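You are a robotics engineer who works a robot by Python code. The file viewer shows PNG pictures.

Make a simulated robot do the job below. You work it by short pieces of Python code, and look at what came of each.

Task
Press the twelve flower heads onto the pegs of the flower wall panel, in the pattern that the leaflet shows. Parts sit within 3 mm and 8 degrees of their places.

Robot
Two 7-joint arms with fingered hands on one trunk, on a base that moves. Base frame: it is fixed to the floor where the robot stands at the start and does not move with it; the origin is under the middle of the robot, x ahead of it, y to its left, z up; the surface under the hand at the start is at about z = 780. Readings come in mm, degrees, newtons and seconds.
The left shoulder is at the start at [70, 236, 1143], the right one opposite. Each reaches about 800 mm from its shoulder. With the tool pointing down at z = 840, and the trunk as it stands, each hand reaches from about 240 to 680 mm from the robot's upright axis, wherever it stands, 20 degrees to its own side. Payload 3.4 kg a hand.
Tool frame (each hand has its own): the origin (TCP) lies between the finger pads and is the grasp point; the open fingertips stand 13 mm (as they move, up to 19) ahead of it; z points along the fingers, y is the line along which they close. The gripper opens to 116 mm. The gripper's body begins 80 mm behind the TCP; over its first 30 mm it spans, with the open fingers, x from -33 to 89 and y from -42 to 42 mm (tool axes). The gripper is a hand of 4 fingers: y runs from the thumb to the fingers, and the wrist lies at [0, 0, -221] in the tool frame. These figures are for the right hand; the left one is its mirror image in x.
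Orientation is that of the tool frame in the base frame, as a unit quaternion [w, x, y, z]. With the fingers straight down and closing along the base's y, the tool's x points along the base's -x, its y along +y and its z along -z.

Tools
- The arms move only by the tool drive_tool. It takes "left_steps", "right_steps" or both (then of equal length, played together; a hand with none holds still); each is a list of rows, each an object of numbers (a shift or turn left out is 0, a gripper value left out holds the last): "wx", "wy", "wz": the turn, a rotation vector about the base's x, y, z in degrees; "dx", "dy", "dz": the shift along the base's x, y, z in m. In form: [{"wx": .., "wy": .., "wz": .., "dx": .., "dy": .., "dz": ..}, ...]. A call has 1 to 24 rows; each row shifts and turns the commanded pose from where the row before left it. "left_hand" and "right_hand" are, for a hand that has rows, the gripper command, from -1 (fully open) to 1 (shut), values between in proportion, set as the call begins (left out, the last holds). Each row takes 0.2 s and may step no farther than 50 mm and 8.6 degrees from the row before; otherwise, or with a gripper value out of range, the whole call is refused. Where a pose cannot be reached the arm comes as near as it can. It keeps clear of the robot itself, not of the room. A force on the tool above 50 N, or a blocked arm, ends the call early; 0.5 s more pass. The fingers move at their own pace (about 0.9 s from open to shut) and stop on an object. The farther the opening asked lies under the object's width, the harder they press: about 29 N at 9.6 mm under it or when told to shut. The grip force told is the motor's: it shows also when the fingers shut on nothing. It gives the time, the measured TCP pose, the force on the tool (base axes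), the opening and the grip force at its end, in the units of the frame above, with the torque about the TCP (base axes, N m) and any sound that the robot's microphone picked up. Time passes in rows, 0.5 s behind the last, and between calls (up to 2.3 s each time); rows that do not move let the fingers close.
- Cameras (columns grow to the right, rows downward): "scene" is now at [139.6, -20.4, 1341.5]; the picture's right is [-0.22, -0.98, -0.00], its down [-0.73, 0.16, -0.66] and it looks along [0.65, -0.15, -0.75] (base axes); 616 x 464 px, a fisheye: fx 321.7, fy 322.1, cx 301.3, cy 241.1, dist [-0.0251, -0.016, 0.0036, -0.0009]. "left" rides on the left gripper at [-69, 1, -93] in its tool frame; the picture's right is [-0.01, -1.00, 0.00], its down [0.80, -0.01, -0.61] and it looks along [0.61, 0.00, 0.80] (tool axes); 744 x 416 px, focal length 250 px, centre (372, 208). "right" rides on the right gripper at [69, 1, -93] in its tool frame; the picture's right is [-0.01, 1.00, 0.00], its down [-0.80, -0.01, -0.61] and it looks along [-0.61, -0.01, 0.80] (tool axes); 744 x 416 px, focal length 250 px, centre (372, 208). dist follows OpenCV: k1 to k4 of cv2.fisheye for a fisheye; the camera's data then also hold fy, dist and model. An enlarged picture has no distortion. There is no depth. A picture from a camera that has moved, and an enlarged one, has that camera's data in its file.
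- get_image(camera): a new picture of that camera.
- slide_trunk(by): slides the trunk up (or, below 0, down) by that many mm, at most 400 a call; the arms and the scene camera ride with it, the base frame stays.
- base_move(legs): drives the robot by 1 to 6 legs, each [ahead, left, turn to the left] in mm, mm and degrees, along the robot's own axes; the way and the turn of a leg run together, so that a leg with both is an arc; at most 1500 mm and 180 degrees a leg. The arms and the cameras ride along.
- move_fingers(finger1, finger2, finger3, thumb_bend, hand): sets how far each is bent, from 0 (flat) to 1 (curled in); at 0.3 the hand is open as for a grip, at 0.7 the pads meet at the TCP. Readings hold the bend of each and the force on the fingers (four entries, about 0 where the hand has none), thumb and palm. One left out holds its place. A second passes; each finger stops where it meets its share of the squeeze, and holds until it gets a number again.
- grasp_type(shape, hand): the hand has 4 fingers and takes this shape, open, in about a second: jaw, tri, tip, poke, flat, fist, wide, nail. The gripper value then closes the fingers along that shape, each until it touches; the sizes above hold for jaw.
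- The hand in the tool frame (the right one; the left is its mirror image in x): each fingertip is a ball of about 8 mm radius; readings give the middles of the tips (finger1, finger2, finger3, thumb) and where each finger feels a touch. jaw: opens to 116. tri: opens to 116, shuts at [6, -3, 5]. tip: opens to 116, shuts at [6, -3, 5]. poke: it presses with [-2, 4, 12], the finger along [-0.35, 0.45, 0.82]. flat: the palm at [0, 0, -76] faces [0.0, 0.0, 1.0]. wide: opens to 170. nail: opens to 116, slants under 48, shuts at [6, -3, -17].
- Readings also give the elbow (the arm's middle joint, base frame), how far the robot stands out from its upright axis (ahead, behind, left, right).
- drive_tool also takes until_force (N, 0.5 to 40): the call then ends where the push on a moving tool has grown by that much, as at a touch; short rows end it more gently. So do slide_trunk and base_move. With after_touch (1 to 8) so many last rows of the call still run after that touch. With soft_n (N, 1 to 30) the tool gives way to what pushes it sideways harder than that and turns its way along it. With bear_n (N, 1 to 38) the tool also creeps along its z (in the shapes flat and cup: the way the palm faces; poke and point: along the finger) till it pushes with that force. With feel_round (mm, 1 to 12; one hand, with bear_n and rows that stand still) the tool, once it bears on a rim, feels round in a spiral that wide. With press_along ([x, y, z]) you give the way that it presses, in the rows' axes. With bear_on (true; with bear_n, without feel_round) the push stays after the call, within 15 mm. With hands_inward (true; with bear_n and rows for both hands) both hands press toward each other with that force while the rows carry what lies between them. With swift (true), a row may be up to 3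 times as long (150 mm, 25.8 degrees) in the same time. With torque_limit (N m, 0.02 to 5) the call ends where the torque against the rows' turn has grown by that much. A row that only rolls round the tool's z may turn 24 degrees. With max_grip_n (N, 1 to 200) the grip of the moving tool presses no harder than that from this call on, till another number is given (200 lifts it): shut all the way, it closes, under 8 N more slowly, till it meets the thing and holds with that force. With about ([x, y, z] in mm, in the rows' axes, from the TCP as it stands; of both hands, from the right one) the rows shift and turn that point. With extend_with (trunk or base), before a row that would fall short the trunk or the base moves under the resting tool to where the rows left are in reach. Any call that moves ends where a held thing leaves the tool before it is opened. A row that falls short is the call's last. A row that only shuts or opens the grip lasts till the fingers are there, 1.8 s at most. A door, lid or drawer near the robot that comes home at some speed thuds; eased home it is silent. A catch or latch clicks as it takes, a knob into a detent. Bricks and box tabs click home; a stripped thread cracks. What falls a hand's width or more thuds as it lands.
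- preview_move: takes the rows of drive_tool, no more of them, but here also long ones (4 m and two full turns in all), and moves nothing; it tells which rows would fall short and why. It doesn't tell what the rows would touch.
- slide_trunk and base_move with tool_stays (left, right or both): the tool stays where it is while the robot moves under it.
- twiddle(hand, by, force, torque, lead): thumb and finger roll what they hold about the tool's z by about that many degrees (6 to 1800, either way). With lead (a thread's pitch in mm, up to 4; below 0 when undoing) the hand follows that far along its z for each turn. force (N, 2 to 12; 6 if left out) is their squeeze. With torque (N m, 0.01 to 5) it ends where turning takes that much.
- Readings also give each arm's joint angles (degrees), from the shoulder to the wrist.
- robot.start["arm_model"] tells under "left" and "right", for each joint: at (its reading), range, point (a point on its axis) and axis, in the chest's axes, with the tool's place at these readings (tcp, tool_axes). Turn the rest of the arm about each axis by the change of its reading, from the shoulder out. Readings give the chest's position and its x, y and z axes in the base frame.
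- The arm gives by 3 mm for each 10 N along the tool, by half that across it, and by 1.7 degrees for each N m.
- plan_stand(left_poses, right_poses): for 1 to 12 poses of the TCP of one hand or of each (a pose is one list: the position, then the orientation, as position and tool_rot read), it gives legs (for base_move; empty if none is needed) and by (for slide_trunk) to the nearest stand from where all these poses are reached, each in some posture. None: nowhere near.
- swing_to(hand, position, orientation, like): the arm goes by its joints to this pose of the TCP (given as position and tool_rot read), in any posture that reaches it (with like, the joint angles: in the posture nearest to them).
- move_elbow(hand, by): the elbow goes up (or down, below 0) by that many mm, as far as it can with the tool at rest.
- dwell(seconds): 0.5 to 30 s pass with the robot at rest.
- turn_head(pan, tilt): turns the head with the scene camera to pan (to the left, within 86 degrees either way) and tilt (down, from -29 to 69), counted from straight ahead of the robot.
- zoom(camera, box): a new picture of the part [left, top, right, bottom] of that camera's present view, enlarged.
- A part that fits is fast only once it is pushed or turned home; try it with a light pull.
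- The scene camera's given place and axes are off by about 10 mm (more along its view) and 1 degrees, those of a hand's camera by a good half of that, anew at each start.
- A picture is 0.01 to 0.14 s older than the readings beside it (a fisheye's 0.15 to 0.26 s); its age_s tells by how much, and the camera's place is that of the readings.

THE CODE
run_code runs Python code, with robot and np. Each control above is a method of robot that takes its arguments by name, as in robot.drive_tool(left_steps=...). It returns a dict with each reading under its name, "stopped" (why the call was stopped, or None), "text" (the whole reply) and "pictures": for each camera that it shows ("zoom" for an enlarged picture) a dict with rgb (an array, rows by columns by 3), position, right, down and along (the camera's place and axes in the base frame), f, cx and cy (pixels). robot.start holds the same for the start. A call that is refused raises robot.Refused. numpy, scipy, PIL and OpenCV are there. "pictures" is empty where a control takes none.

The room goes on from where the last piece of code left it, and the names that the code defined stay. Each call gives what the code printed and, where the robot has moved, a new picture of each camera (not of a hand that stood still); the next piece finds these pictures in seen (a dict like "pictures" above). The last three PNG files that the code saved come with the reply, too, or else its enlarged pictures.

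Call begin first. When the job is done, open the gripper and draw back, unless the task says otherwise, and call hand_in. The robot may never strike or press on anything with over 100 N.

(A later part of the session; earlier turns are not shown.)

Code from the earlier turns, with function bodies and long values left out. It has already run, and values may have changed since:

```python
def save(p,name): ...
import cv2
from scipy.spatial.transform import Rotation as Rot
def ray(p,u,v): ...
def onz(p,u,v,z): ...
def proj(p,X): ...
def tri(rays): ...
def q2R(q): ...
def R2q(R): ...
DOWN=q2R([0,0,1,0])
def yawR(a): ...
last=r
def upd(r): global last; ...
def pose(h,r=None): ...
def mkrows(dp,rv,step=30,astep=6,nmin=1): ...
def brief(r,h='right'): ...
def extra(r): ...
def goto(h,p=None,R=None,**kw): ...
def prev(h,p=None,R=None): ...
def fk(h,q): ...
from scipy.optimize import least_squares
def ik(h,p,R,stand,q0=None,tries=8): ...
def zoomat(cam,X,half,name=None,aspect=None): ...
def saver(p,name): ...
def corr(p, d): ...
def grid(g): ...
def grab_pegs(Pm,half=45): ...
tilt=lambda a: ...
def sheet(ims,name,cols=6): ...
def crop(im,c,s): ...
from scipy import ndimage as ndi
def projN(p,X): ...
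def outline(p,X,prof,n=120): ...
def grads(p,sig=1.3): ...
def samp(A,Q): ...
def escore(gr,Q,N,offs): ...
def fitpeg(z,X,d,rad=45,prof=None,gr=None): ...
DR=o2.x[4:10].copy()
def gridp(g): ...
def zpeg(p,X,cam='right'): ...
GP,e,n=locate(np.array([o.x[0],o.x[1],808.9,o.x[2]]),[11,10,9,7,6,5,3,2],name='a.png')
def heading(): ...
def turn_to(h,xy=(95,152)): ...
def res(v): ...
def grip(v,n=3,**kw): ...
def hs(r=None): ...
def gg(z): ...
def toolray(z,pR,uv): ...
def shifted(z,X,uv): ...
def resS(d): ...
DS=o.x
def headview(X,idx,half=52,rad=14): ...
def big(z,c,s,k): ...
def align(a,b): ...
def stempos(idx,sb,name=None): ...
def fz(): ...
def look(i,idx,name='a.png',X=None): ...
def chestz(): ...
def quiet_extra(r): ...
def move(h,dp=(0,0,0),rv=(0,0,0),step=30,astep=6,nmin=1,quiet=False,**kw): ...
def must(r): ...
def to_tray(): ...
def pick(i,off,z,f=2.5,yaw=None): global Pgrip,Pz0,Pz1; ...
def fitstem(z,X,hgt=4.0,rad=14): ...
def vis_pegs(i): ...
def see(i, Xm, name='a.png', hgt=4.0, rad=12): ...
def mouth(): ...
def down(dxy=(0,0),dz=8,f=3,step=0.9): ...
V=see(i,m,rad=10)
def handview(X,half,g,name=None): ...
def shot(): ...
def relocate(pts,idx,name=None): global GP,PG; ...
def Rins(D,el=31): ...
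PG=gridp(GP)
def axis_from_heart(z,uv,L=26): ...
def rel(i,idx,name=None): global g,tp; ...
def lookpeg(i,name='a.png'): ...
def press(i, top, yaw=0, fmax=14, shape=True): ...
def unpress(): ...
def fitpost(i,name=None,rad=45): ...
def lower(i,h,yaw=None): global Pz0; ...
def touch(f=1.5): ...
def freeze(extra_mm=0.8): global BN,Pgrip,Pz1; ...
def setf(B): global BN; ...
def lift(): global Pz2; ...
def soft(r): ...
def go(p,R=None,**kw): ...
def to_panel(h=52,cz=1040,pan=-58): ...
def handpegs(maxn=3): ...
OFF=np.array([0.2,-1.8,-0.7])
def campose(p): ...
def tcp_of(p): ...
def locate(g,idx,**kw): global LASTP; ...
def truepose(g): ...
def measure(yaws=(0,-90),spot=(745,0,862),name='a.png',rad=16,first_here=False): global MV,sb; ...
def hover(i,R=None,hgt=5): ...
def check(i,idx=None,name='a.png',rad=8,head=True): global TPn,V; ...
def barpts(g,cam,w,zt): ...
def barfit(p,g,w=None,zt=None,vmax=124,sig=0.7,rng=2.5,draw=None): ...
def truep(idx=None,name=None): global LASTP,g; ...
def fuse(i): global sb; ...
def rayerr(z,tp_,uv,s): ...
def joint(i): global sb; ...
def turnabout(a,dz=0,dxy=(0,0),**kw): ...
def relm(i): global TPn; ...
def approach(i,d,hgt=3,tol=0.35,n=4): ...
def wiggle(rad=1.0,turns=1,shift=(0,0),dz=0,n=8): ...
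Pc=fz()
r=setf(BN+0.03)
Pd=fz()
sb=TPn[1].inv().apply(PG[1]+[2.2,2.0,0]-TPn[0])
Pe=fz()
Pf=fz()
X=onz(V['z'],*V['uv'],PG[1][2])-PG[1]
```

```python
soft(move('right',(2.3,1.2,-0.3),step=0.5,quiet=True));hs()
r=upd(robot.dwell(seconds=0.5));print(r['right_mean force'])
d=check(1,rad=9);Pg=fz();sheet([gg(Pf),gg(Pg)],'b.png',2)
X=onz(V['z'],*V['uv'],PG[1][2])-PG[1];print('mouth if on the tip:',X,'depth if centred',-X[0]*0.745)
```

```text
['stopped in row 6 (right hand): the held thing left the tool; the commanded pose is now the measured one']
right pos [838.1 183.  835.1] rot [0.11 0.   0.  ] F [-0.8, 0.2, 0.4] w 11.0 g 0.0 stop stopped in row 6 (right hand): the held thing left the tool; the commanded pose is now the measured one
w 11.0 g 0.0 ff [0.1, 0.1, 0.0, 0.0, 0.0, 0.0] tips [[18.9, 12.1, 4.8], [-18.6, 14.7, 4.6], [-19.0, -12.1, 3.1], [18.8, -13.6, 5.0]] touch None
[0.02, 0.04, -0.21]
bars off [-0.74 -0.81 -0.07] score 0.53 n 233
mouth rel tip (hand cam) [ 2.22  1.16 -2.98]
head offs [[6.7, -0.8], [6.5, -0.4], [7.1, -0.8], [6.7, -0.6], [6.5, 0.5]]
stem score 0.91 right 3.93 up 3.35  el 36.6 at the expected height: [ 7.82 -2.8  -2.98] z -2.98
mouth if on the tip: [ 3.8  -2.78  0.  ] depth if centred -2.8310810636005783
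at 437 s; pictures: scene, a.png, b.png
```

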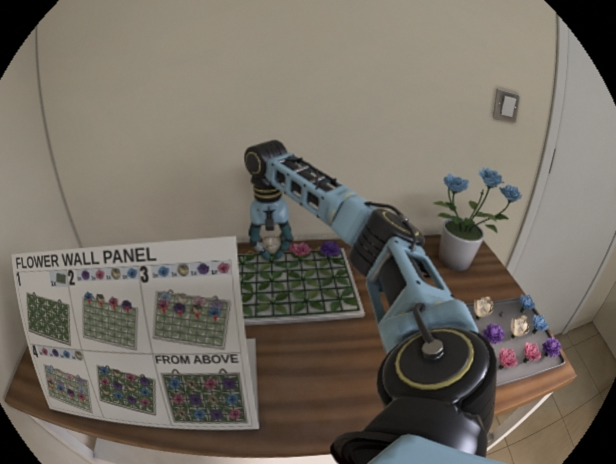

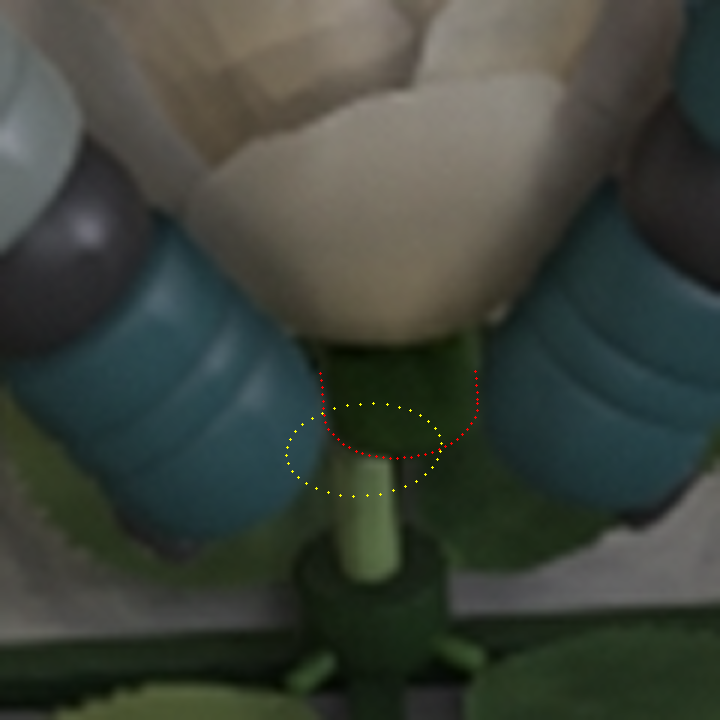

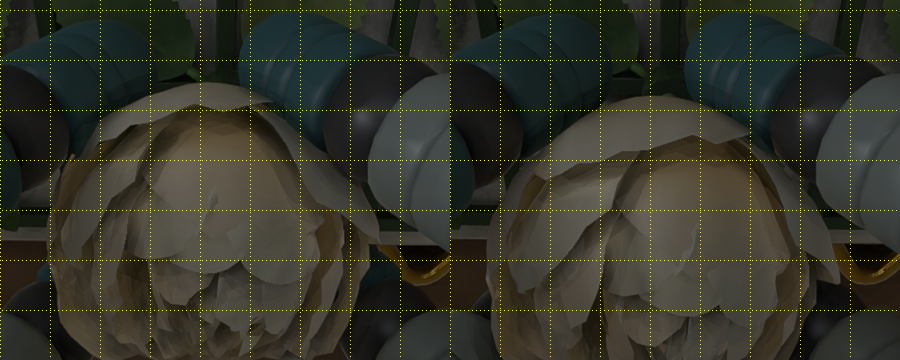

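```python
soft(move('right',(0,0,8),step=2,quiet=True));soft(move('right',(0,0,17),step=5,quiet=True));hs()
sb=np.array([-1.0,-0.8,22.5])
def view2(i,yaws=(0,-85),rad=22):
    global sb,VV
    VV=[];ims=[]
    for k,a in enumerate(yaws):
        if k: turnabout(a-yaws[k-1])
        tp=truep();X=tp[0]+tp[1].apply(sb)
        z=headview(PG[i]+[-25,0,10],vis_pegs(i)+[i],rad=25)
        uv,s,Q=fitstem(z,X,4.0,rad);VV.append((z,tp,uv));print('score %.2f'%s,uv)
        c=np.round(uv-[0,35]);im=big(z,c,80,4)
        for q in ((Q-c+80)*4)[::2]: cv2.circle(im,(int(q[0]),int(q[1])),1,(255,0,0),-1)
        X2=ray(z,*uv);X2=X2[0]+X2[1]*((X-X2[0])@X2[1])
        for hh in range(0,50,2):
            q=(projN(z,X2+[0,0,hh])-c+80)*4;cv2.circle(im,(int(q[0]),int(q[1])),1,(0,255,255),-1)
        ims.append(im)
    sheet(ims,'a.png',len(ims));s2,e=tri([toolray(*v) for v in VV]);print('socket was',sb,'now',s2,np.round(e,2));sb=s2
Ph=fz();view2(1);Pi=fz();sheet([gg(Pg),gg(Ph),gg(Pi)],'b.png',3)
```

```text
w 11.1 g 0.4 ff [0.0, 0.1, 0.0, 0.0, 0.0, 0.1] tips [[18.9, 12.1, 4.8], [-18.6, 14.7, 4.6], [-19.0, -12.1, 3.1], [18.8, -13.6, 5.0]] touch None
bars off [-1.27  0.04  0.46] score 0.57 n 303
head offs [[6.3, -1.2], [6.1, -1.0], [6.7, -1.2], [6.1, -1.2], [6.5, -1.0]]
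score 0.97 [352.71 242.08]
bars off [ 0.42 -1.52 -0.03] score 0.53 n 220
head offs [[6.7, -1.2], [6.3, -1.0], [7.1, -1.6], [6.7, -1.4], [6.7, -1.0]]
score 0.97 [347.51 238.33]
socket was [-1.  -0.8 22.5] now [ 2.12 -0.85 17.69] [0.51 0.51]
at 443 s; pictures: scene, right, a.png, b.png
```

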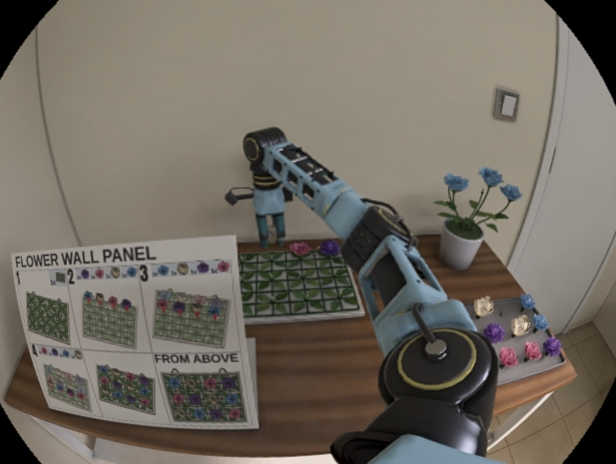

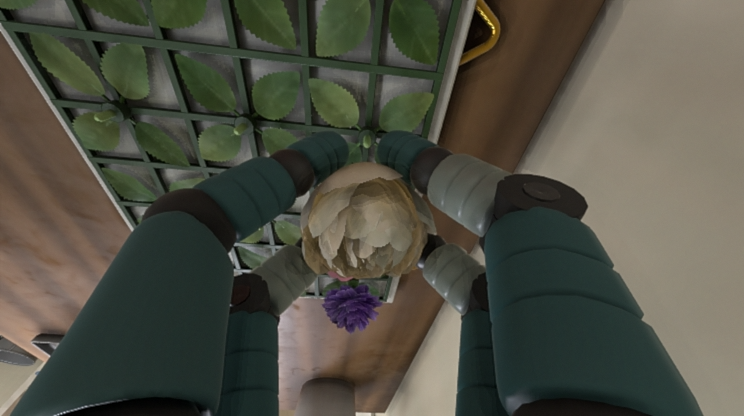

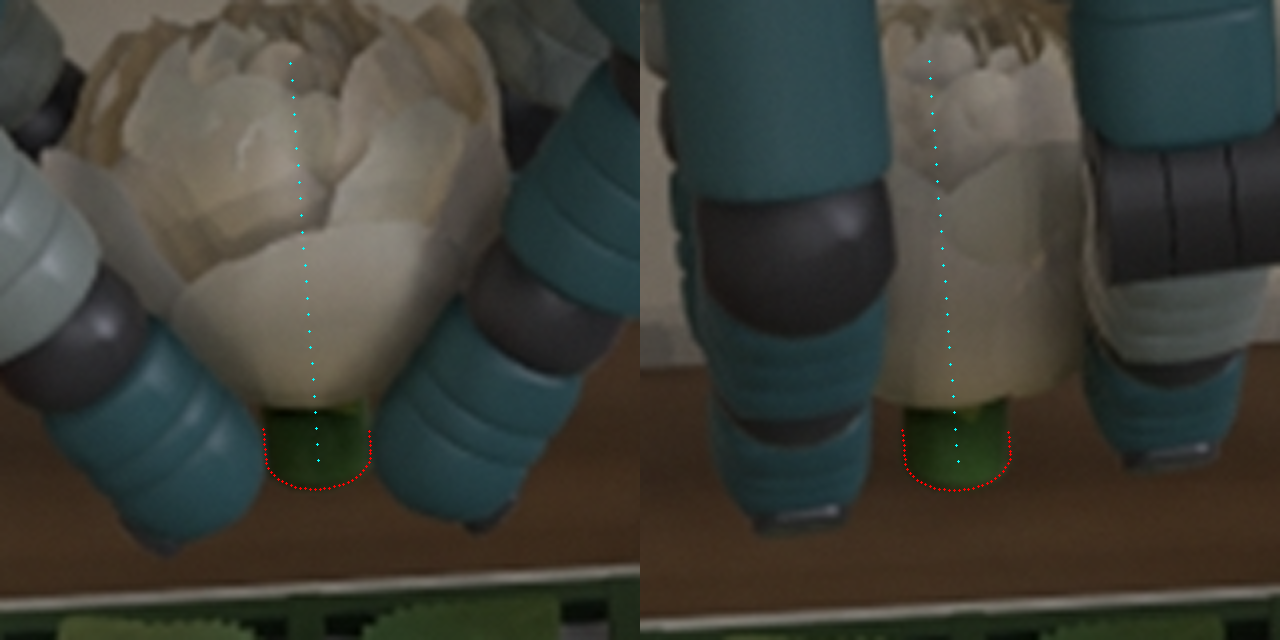

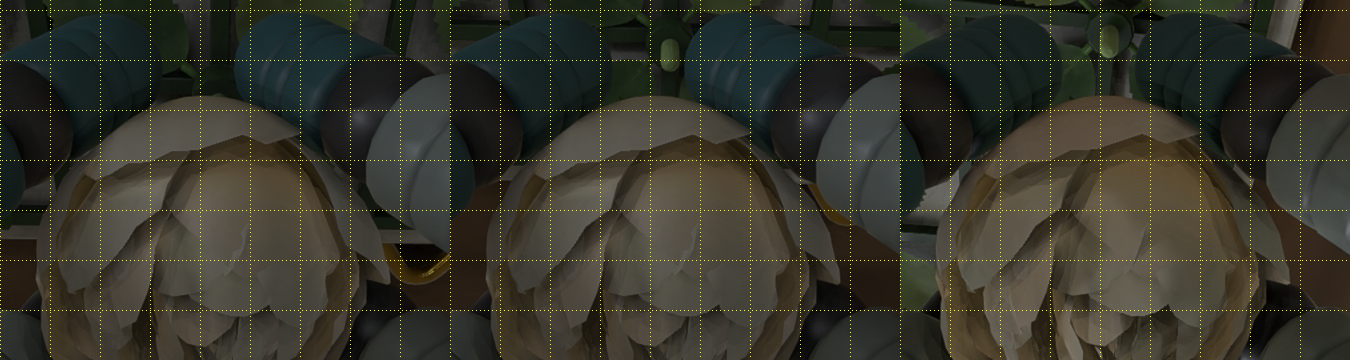

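```python
def solve_sb(VV,wv=0.25):
    o=least_squares(lambda s:np.concatenate([rayerr(*v,s)*[1,wv] for v in VV]),sb);print('sb',o.x,[rayerr(*v,o.x).round(2).tolist() for v in VV]);return o.x
sb=solve_sb(VV)
def turnto(Rn,dz=0):
    p,R=pose('right')
    return soft(move('right',R.apply(sb)-Rn.apply(sb)+[0,0,dz],(Rn*R.inv()).as_rotvec(degrees=True),astep=7,quiet=True))
def upright(ax,yaw=0): return align(yawR(yaw).apply(ax),[0,0,-1])*yawR(yaw)
turnto(upright([0.06,0,1]))
d=relm(1);d=approach(1,d,hgt=2.5,tol=0.25)
d=check(1,rad=6);Pj=fz();sheet([gg(Pi),gg(Pj)],'b.png',2)
```

```text
sb [ 1.91 -1.07 17.7 ] [[0.02, -0.57], [0.02, 0.57]]
bars off [ 0.5  -1.12 -0.18] score 0.56 n 287
   mouth rel tip [-1.19 -0.14 29.35]
bars off [-0.03 -1.25 -0.81] score 0.55 n 221
   mouth rel tip [ 1.16 -0.12  2.06]
bars off [-0.83 -2.04 -0.06] score 0.55 n 226
   mouth rel tip [ 0.27 -0.15  2.15]
bars off [-0.82 -1.98  0.04] score 0.54 n 226
   mouth rel tip [ 0.21 -0.33  2.01]
bars off [-1.6  -0.19 -1.29] score 0.53 n 220
   mouth rel tip [-0.55  0.36  2.15]
bars off [-0.59 -1.93 -0.7 ] score 0.53 n 222
   mouth rel tip [-0.03 -0.18  2.38]
bars off [-0.61 -1.92 -0.71] score 0.54 n 222
mouth rel tip (hand cam) [-0.02 -0.19  2.39]
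head offs [[7.1, -0.6], [7.3, -0.4], [7.6, -0.6], [7.2, -0.3]]
stem score 0.93 right -0.71 up -0.06  el 36.5 at the expected height: [-0.11  0.52  2.39] z 2.39
at 449 s; pictures: scene, right, a.png, b.png
```

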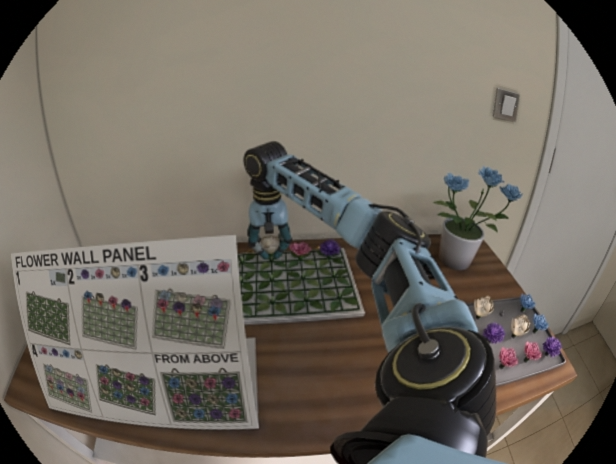

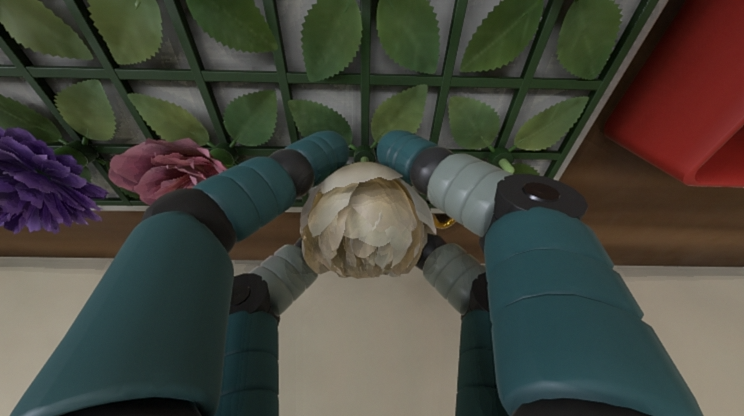

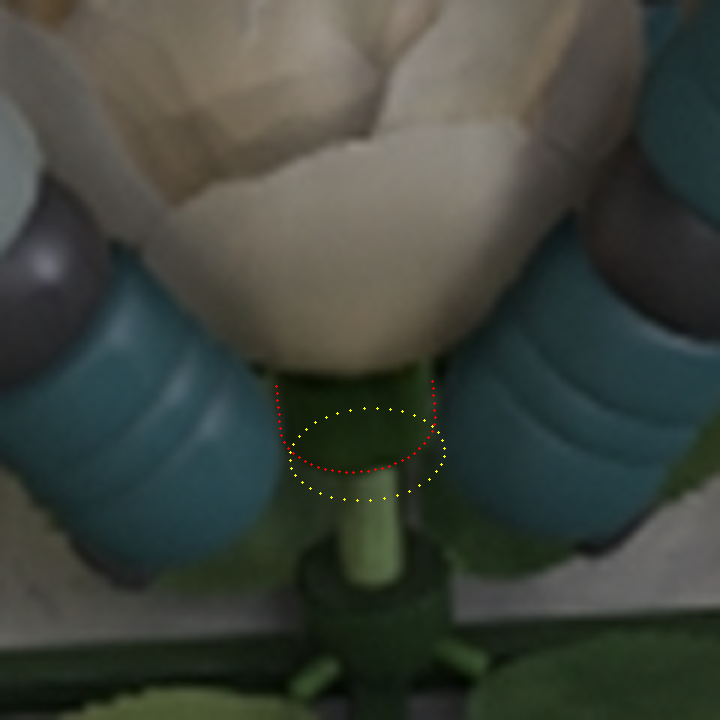

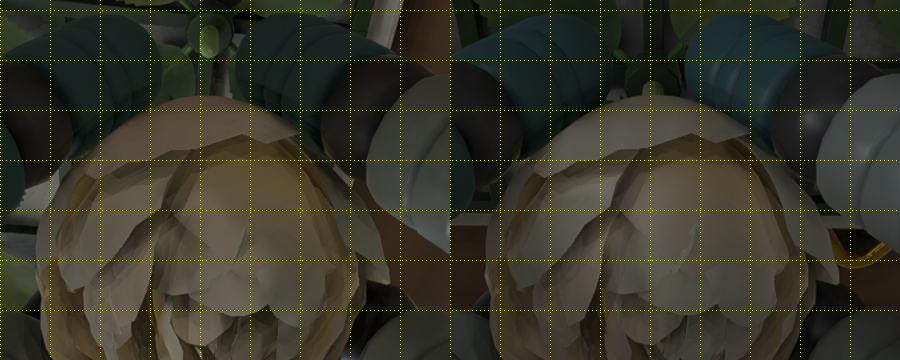

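```python
soft(move('right',(0,-0.6,-0.8),quiet=True))
d=check(1,rad=5)
soft(move('right',(0,0,-4.2),step=0.7,quiet=True));hs()
d=check(1,rad=9,name='c.png');Pk=fz();sheet([gg(Pj),gg(Pk)],'b.png',2)
X=onz(V['z'],*V['uv'],PG[1][2])-PG[1];print('mouth if on the tip:',X,'depth if centred',-X[0]*0.745)
```

```text
bars off [ 0.69 -0.6  -0.7 ] score 0.53 n 219
mouth rel tip (hand cam) [-0.05 -0.74  0.89]
head offs [[7.1, -0.4], [7.1, -0.4], [7.6, -0.4], [7.2, -0.3]]
stem score 0.92 right -0.36 up 1.01  el 36.5 at the expected height: [ 1.65 -0.39  0.89] z 0.89
w 11.1 g 0.3 ff [0.1, 0.0, 0.0, 0.1, 0.1, 0.1] tips [[18.9, 12.1, 4.8], [-18.6, 14.7, 4.6], [-19.0, -12.1, 3.1], [18.8, -13.6, 5.0]] touch None
bars off [-0.12 -1.58 -0.64] score 0.54 n 207
mouth rel tip (hand cam) [-0.25 -0.63 -3.9 ]
head offs [[7.1, -0.6], [7.3, -0.4], [7.6, -0.4], [7.2, -0.3], [7.3, -0.1]]
stem score 0.68 right 0.06 up -2.45  el 37.0 at the expected height: [-4.32 -0.68 -3.9 ] z -3.9
mouth if on the tip: [-9.49 -0.67 -0.  ] depth if centred 7.069726300991725
at 451 s; pictures: scene, right, a.png, c.png, b.png
```

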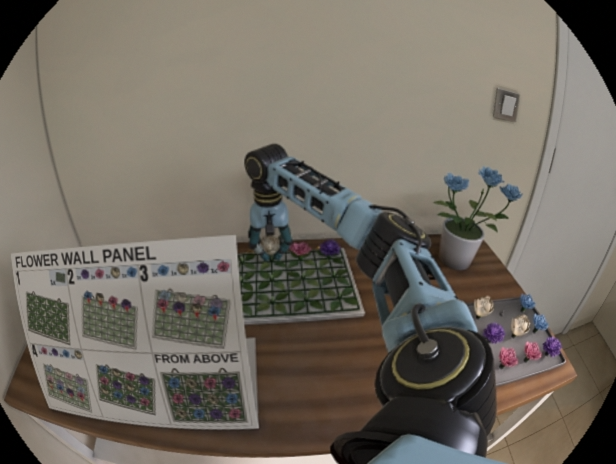

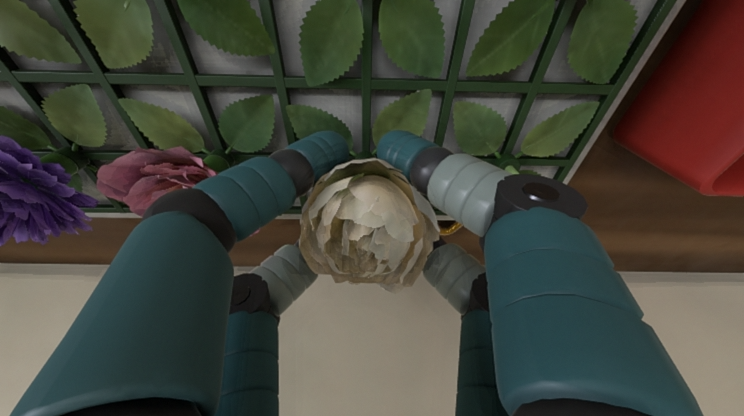

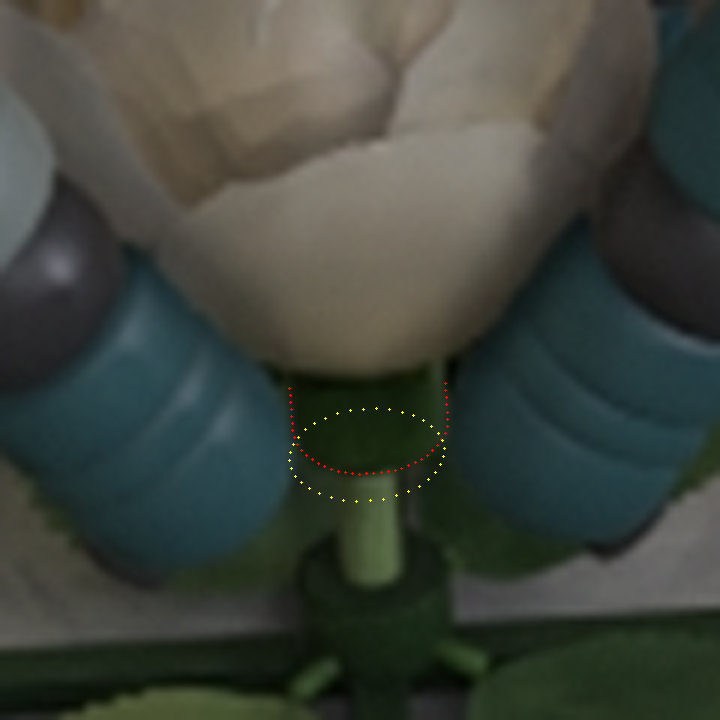

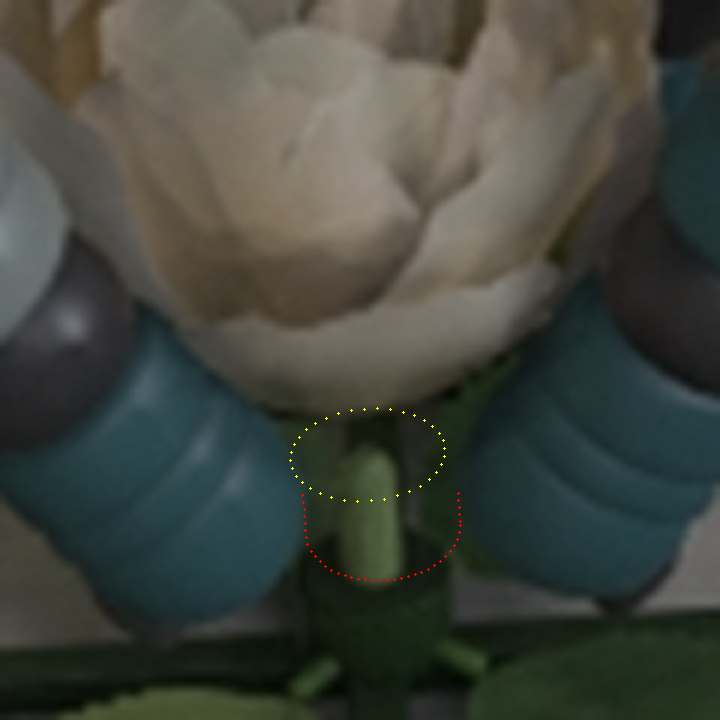

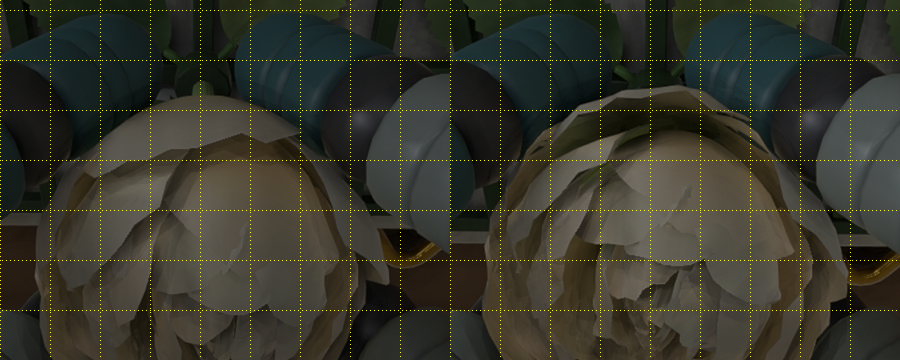

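```python
import inspect
print(sb,BN,GP,OFF,DR,DS); hs()
save(robot.get_image(camera='right')['pictures']['right'],'r.png')
save(robot.get_image(camera='scene')['pictures']['scene'],'s.png')
z=zoomat('scene',PG[1]+[0,0,20],52,'z.png')
```

```text
[ 1.91 -1.07 17.7 ] [0.67 0.65 0.67 0.67] [768.46 152.63 813.08  -1.99] [ 0.2 -1.8 -0.7] [ 2.06  2.22 13.29 -0.    0.03  0.51] [-5.73 -5.09 -9.97 -0.01 -0.28  0.24]
w 11.1 g 0.3 ff [0.1, 0.0, 0.0, 0.1, 0.1, 0.1] tips [[18.9, 12.1, 4.8], [-18.6, 14.7, 4.6], [-19.0, -12.1, 3.1], [18.8, -13.6, 5.0]] touch None
at 451 s; pictures: r.png, s.png, z.png
```

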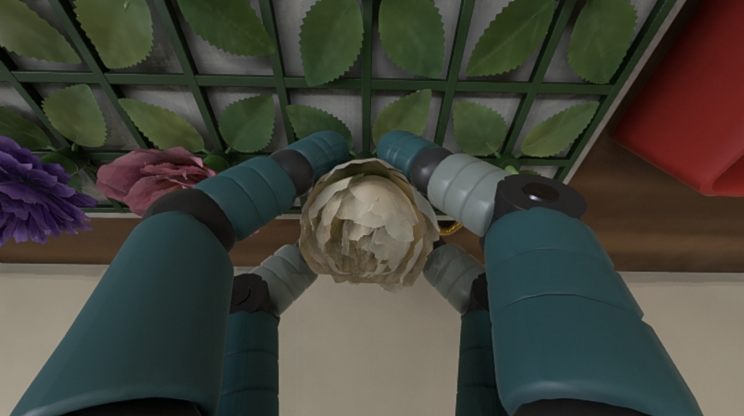

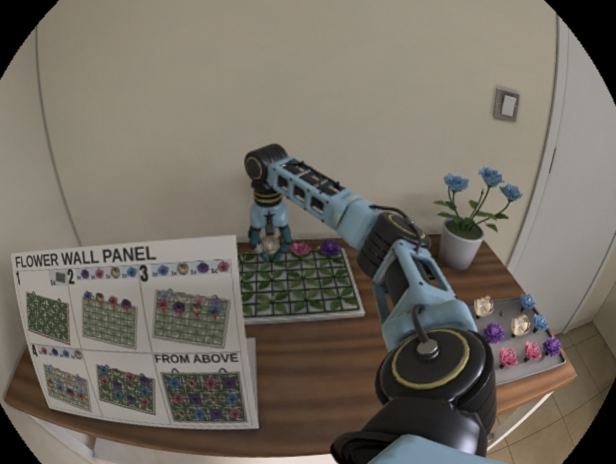

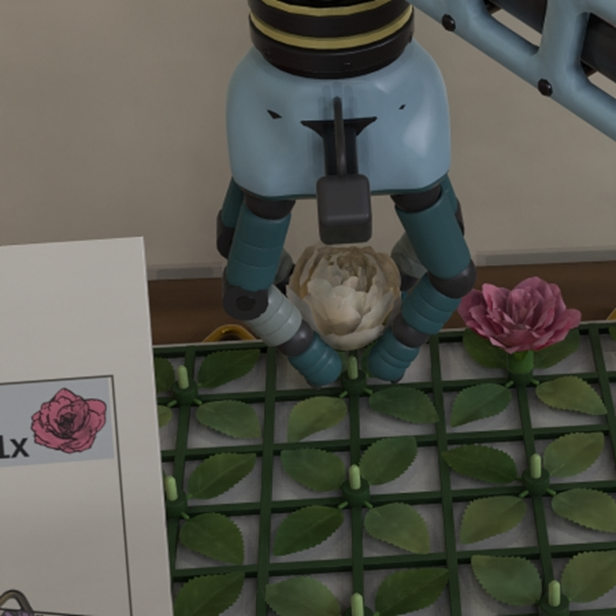

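```python
import linecache
pL,RL=pose('left');print(pL,(RL*DOWN.inv()).as_rotvec(degrees=True),last['robot x, y, heading'],last['chest position'])
ims=[]
for shp in ('tip','nail'):
    r=upd(robot.grasp_type(shape=shp,hand='left'));print(shp,r['left_fingertips'],r['left_bend'])
    for v in (0.0,0.4,0.82):
        r=upd(robot.drive_tool(left_steps=[{}],left_hand=v));print(shp,v,r['left_width'],r['left_fingertips'],r['left_bend'])
        ims.append(np.asarray(robot.get_image(camera='left')['pictures']['left']['rgb']).astype(np.uint8))
sheet(ims,'a.png',3)
hs()
```

```text
[  71.3  599.7 1009.2] [ 0.12  0.   70.72] [96.0, 147.3, 50.9] [98.1, 153.4, 1038.3]
tip [[-19.1, 66.0, 5.7], [18.9, 65.8, 4.4], [18.9, -65.9, 4.8], [-18.5, -65.9, 4.9]] [0.3, 0.3, 0.3, 0.3]
tip 0.0 52.3 [[-19.3, 34.3, 5.0], [19.2, 33.4, 4.3], [18.8, -34.3, 5.2], [-19.5, -34.2, 3.9]] [0.52, 0.52, 0.52, 0.51]
tip 0.4 33.8 [[-19.7, 25.1, 5.0], [18.8, 24.1, 5.3], [18.7, -25.2, 4.4], [-19.5, -25.3, 5.4]] [0.58, 0.58, 0.58, 0.59]
tip 0.82 11.1 [[-18.7, 6.2, 1.3], [19.9, 6.5, 1.4], [18.9, -7.1, 1.1], [-18.9, -8.5, 2.1]] [0.72, 0.71, 0.71, 0.67]
nail [[-19.0, 64.0, 5.6], [19.0, 64.2, 6.5], [19.4, -64.6, 5.6], [-18.8, -65.6, 4.8]] [0.31, 0.31, 0.31, 0.31]
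nail 0.0 58.6 [[-18.9, 35.4, -6.5], [18.9, 36.0, -6.8], [19.0, -36.1, -7.1], [-18.7, -36.7, -6.9]] [0.51, 0.51, 0.51, 0.48]
nail 0.4 34.2 [[-19.1, 23.7, -16.6], [18.4, 24.2, -17.1], [18.4, -23.8, -17.1], [-19.2, -25.4, -16.9]] [0.62, 0.62, 0.62, 0.48]
nail 0.82 9.9 [[-19.0, 11.7, -17.8], [18.7, 12.2, -17.8], [19.4, -12.3, -17.8], [-19.3, -13.3, -17.7]] [0.73, 0.73, 0.73, 0.48]
w 11.1 g 0.4 ff [0.1, 0.0, 0.0, 0.0, 0.1, 0.0] tips [[18.9, 12.1, 4.8], [-18.6, 14.7, 4.6], [-19.0, -12.1, 3.1], [18.8, -13.6, 5.0]] touch None
at 462 s; pictures: scene, left
```

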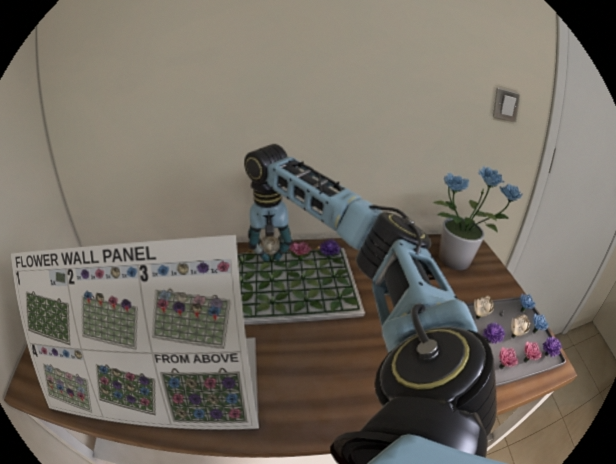

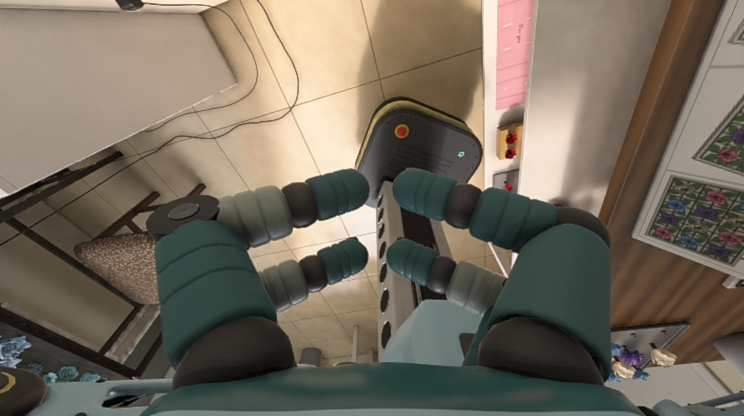

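```python
r=upd(robot.grasp_type(shape='jaw',hand='left'))
Pa=fz()
soft(move('right',(0,0,8),step=1.5,quiet=True));soft(move('right',(0,0,17),step=4,quiet=True));hs()
Pb=fz()
sb=np.array([-5,-1,16.])
def sideview(i,X=None,s=80,k=4):
    tp=truep();X=tp[0]+tp[1].apply(sb) if X is None else X
    z=headview(PG[i]+[-25,0,10],vis_pegs(i)+[i],rad=25)
    c=np.round(projN(z,X)-[0,35]);im=big(z,c,s,k)
    q=(projN(z,X)-c+s)*k;cv2.drawMarker(im,(int(q[0]),int(q[1])),(255,0,0),cv2.MARKER_CROSS,10,1)
    return z,tp,im,c
A0=sideview(1)
p,R=pose('right');R2=Rot.from_euler('z',-85,degrees=True)*R
soft(move('right',R.apply(sb)-R2.apply(sb),(0,0,-85),astep=4,quiet=True))
A1=sideview(1);Pc=fz()
sheet([A0[2],A1[2]],'a1.png',2);sheet([gg(Pa),gg(Pb),gg(Pc)],'b1.png',3);brief(last)
```

```text
w 11.1 g 0.0 ff [0.0, 0.0, 0.0, 0.0, 0.1, 0.0] tips [[18.9, 12.1, 4.8], [-18.6, 14.7, 4.6], [-19.0, -12.1, 3.1], [18.8, -13.6, 5.0]] touch None
bars off [-0.28 -0.4  -0.2 ] score 0.56 n 276
head offs [[7.4, -4.0], [7.8, -3.8], [7.8, -4.0], [8.0, -3.8], [7.4, -4.0]]
bars off [-0.69 -0.88 -0.14] score 0.50 n 186
head offs [[6.7, -1.2], [6.3, -1.0], [7.1, -1.4], [6.5, -1.2], [6.7, -1.0]]
right pos [846.8 188.9 852.8] rot [ -2.26  -3.14 -84.78] F [0.3, -0.6, 0.1] w 11.1 g 0.2 stop None
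at 471 s; pictures: scene, right, left, a1.png, b1.png
```

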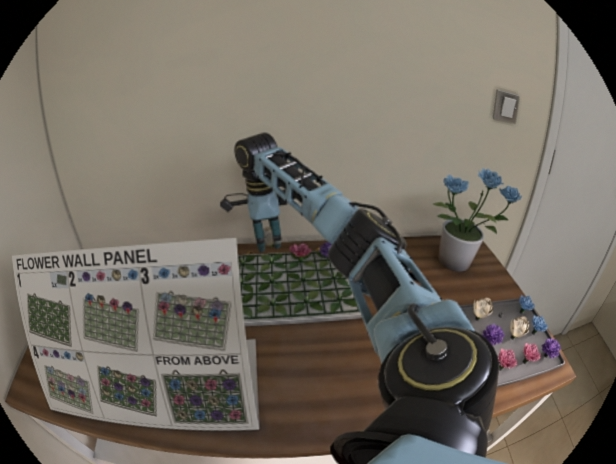

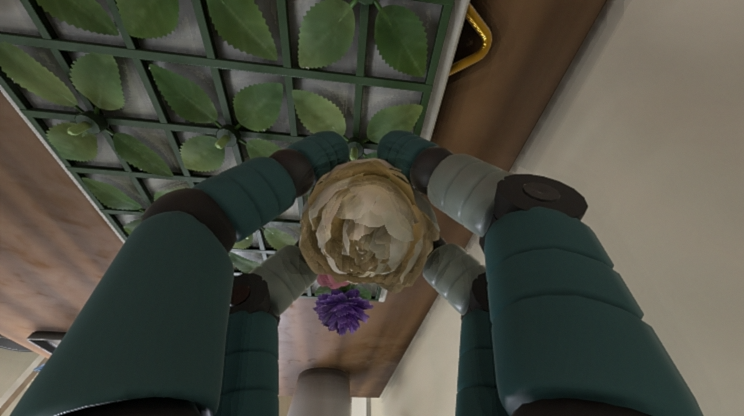

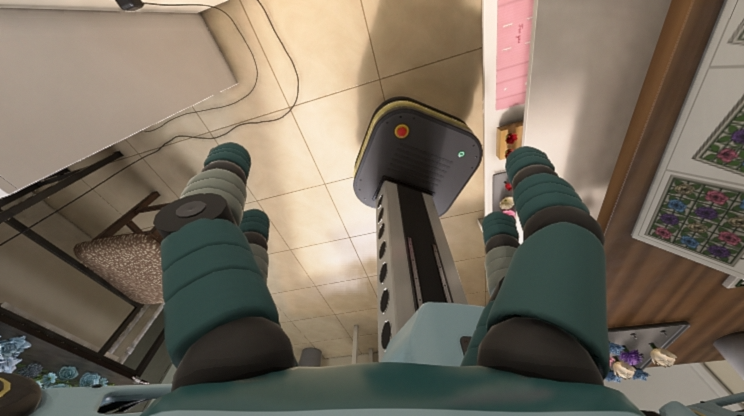

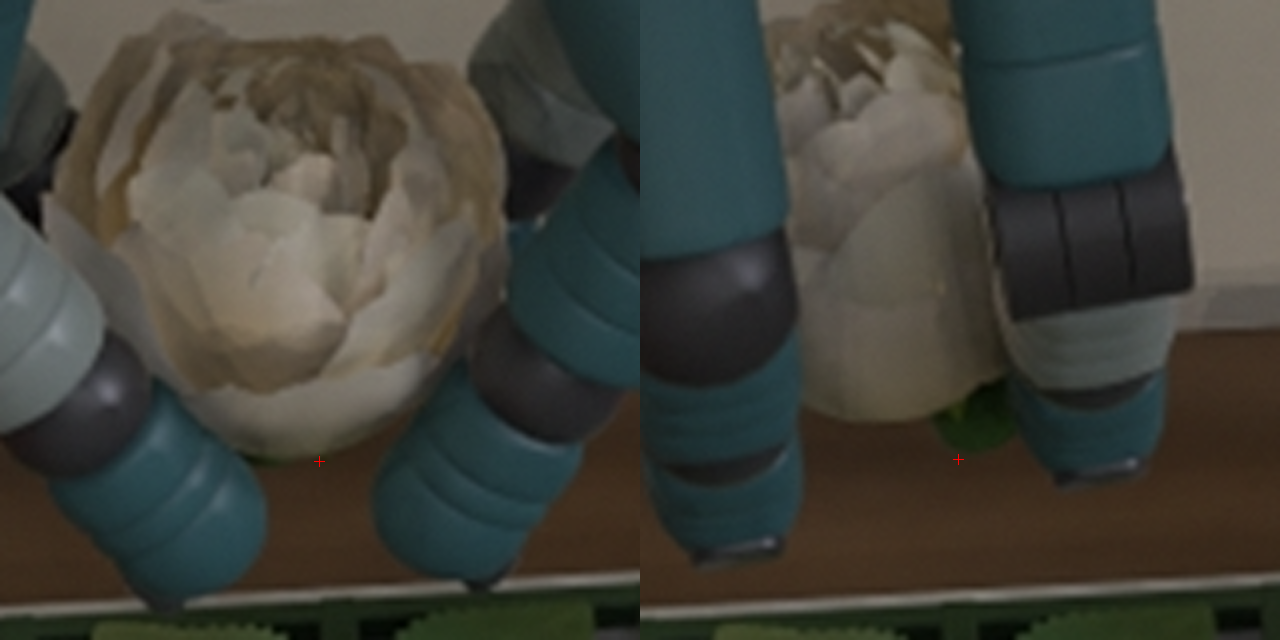

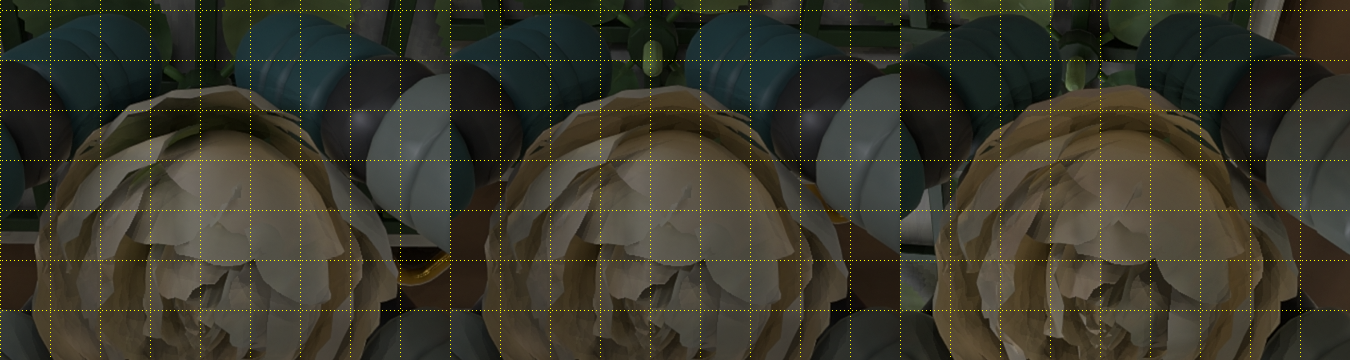

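```python
def uvof(A,x,y,s=80,k=4): return np.array([x,y])/k+A[3]-s
m,e=tri([toolray(A0[0],A0[1],uvof(A0,265,431)),toolray(A1[0],A1[1],uvof(A1,340,423))]);print('mouth',m,e)
pf=robot.get_image(camera='right')['pictures']['right']
h,e=tri([toolray(A0[0],A0[1],uvof(A0,315,112)),toolray(A1[0],A1[1],uvof(A1,212,50))]);print('heart',h,e)
h2,e=tri([toolray(A0[0],A0[1],uvof(A0,315,112)),toolray(A1[0],A1[1],uvof(A1,212,50)),toolray(corr(pf,DR),tcp_of(pf),(361,246))]);print('heart',h2,e)
ax=(m-h2)/np.linalg.norm(m-h2);print(ax,np.linalg.norm(m-h2))
sb=m
Rn=upright(ax,-85);p,R=pose('right')
print(prev('right',p+R.apply(sb)-Rn.apply(sb),Rn)[:300])
def turnto(Rn,dz=0,astep=4):
    p,R=pose('right')
    return soft(move('right',R.apply(sb)-Rn.apply(sb)+[0,0,dz],(Rn*R.inv()).as_rotvec(degrees=True),astep=astep,quiet=True))
turnto(Rn,astep=3);brief(last)
A1=sideview(1);Pd=fz()
sheet([A1[2]],'a1.png',1);sheet([gg(Pc),gg(Pd)],'b1.png',2)
```

```text
mouth [-8.39  4.11 14.89] [np.float64(0.6094224787539788), np.float64(0.6094224787539669)]
heart [  0.43  -1.77 -34.13] [np.float64(1.808275135880677), np.float64(1.8082751358806777)]
heart [  1.65  -1.14 -32.52] [np.float64(1.4738949094804055), np.float64(3.3893280024555335), np.float64(3.516833010249506)]
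[-0.21  0.11  0.97] 48.75098301015458
every row is in reach
right fingertips at the last pose, as now bent (base frame): [[858.0, 206.0, 853.0], [864.0, 169.0, 845.0], [838.0, 166.0, 849.0], [833.0, 203.0, 856.0]]
right pos [849.3 186.1 855.5] rot [  3.9   14.48 -84.26] F [0.1, 0.4, -1.3] w 11.1 g 0.1 stop None
bars off [ 0.09 -1.37 -0.7 ] score 0.55 n 239
head offs [[6.7, -1.2], [6.5, -1.0], [7.1, -1.4], [6.7, -1.2], [6.9, -1.0]]
at 473 s; pictures: scene, right, a1.png, b1.png
```

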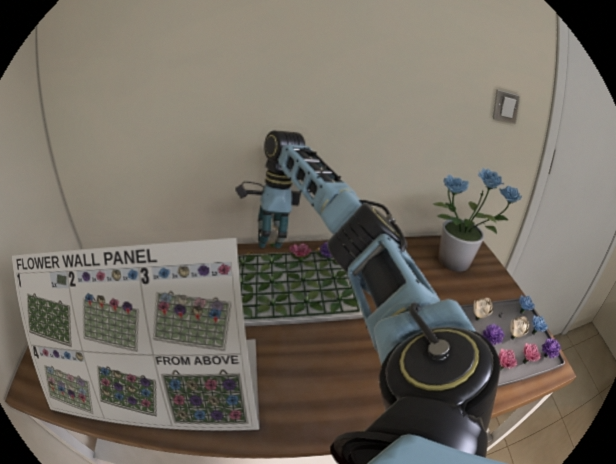

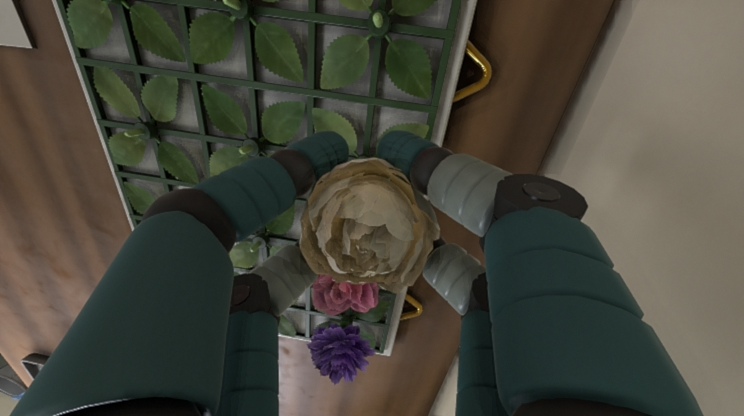

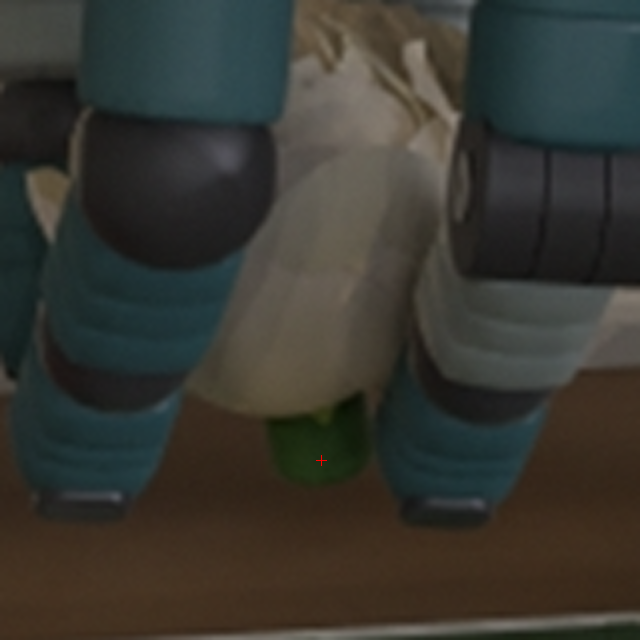

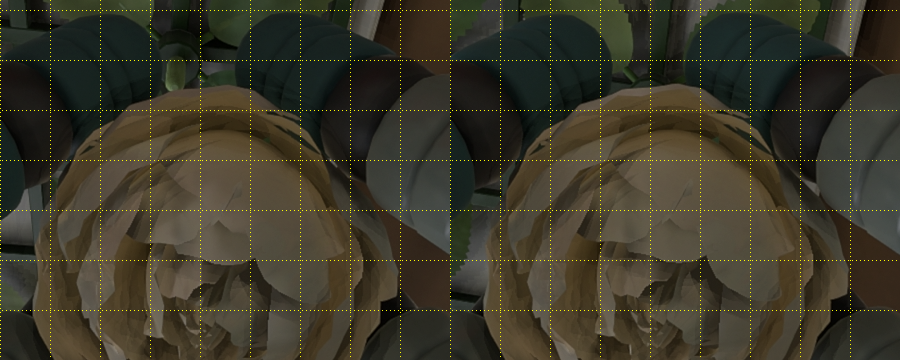

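```python
def fgray(z):
    I=np.log(np.asarray(z['rgb']).astype(np.float32).mean(-1)+8);return (ndi.gaussian_filter(I,1.2)-ndi.gaussian_filter(I,6)).astype(np.float32)
def ftrack(ref,cur=None,c=(360,300),rad=105):
    cur=cur or fz();a,b=fgray(ref),fgray(cur);M=np.zeros(a.shape,np.uint8);cv2.circle(M,c,rad,255,-1)
    x0,y0=c[0]-rad,c[1]-rad;T=a[y0:min(y0+2*rad,a.shape[0]),x0:x0+2*rad]
    s=cv2.matchTemplate(b,T[20:-40,20:-20],cv2.TM_CCOEFF_NORMED);_,mx,_,loc=cv2.minMaxLoc(s)
    W=np.array([[1,0,loc[0]-20],[0,1,loc[1]-20]],np.float32)
    try: cc,W=cv2.findTransformECC(T,b,W,cv2.MOTION_AFFINE,(3,60,1e-5),None,1)
    except Exception as e: cc=-mx
    d=W@np.array([rad,rad,1])-np.array(c);sc=np.sqrt(abs(np.linalg.det(W[:,:2])))
    print('   bloom shift px',d.round(1),'scale %.4f rot %.2f cc %.2f'%(sc,np.degrees((W[1,0]-W[0,1])/2),cc));return d,sc
ftrack(Pc,Pd)
def raypos(i,name='a1.png',rad=8):
    # mouth = head ray cut at the height told by the hand camera
    global sb
    check(i,name=name,rad=rad);z=(TPn[0]+TPn[1].apply(sb))[2];X=onz(V['z'],*V['uv'],z);sb=TPn[1].inv().apply(X-TPn[0]);print('   by ray',X-PG[i],'sb',sb);return X-PG[i]
d=raypos(1)
soft(move('right',(-d[0],-d[1],10-d[2]),step=4,quiet=True))
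d=raypos(1)
soft(move('right',(-d[0],-d[1],3-d[2]),step=2,quiet=True))
d=raypos(1);Pe=fz();ftrack(Pd,Pe)
```

```text
bloom shift px [ 1.  -1.8] scale 1.0000 rot -0.37 cc 0.96
bars off [ 0.1  -1.37 -0.69] score 0.57 n 239
mouth rel tip (hand cam) [11.03 -4.19 25.38]
head offs [[7.4, -0.6], [7.2, -0.4], [7.8, -0.6], [7.6, -0.4], [7.4, -0.6]]
stem score 0.95 right 0.01 up 0.58  el 34.8 at the expected height: [12.05 -4.21 25.38] z 25.38
   by ray [12.05 -4.21 25.38] sb [-8.48  5.11 14.76]
bars off [ 0.38 -2.65 -0.06] score 0.55 n 219
mouth rel tip (hand cam) [ 0.04 -0.17  9.06]
head offs [[6.7, -0.8], [6.5, -0.6], [7.3, -1.0], [6.7, -0.6], [6.9, -0.6]]
stem score 0.91 right 0.42 up 0.55  el 36.3 at the expected height: [ 0.97 -0.59  9.06] z 9.06
   by ray [ 0.97 -0.59  9.06] sb [-8.97  5.99 14.56]
bars off [ 0.22 -1.09 -0.72] score 0.57 n 204
mouth rel tip (hand cam) [ 1.42 -0.06  3.13]
head offs [[6.9, -0.4], [6.9, -0.4], [7.4, -0.6], [7.1, -0.4], [7.3, 0.9]]
stem score 0.83 right 0.08 up -0.39  el 36.7 at the expected height: [ 0.77 -0.13  3.13] z 3.13
   by ray [ 0.77 -0.13  3.13] sb [-8.99  5.34 14.63]
   bloom shift px [ 0.1 -0.1] scale 0.9996 rot -0.00 cc 1.00
at 476 s; pictures: scene, right, a1.png
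```

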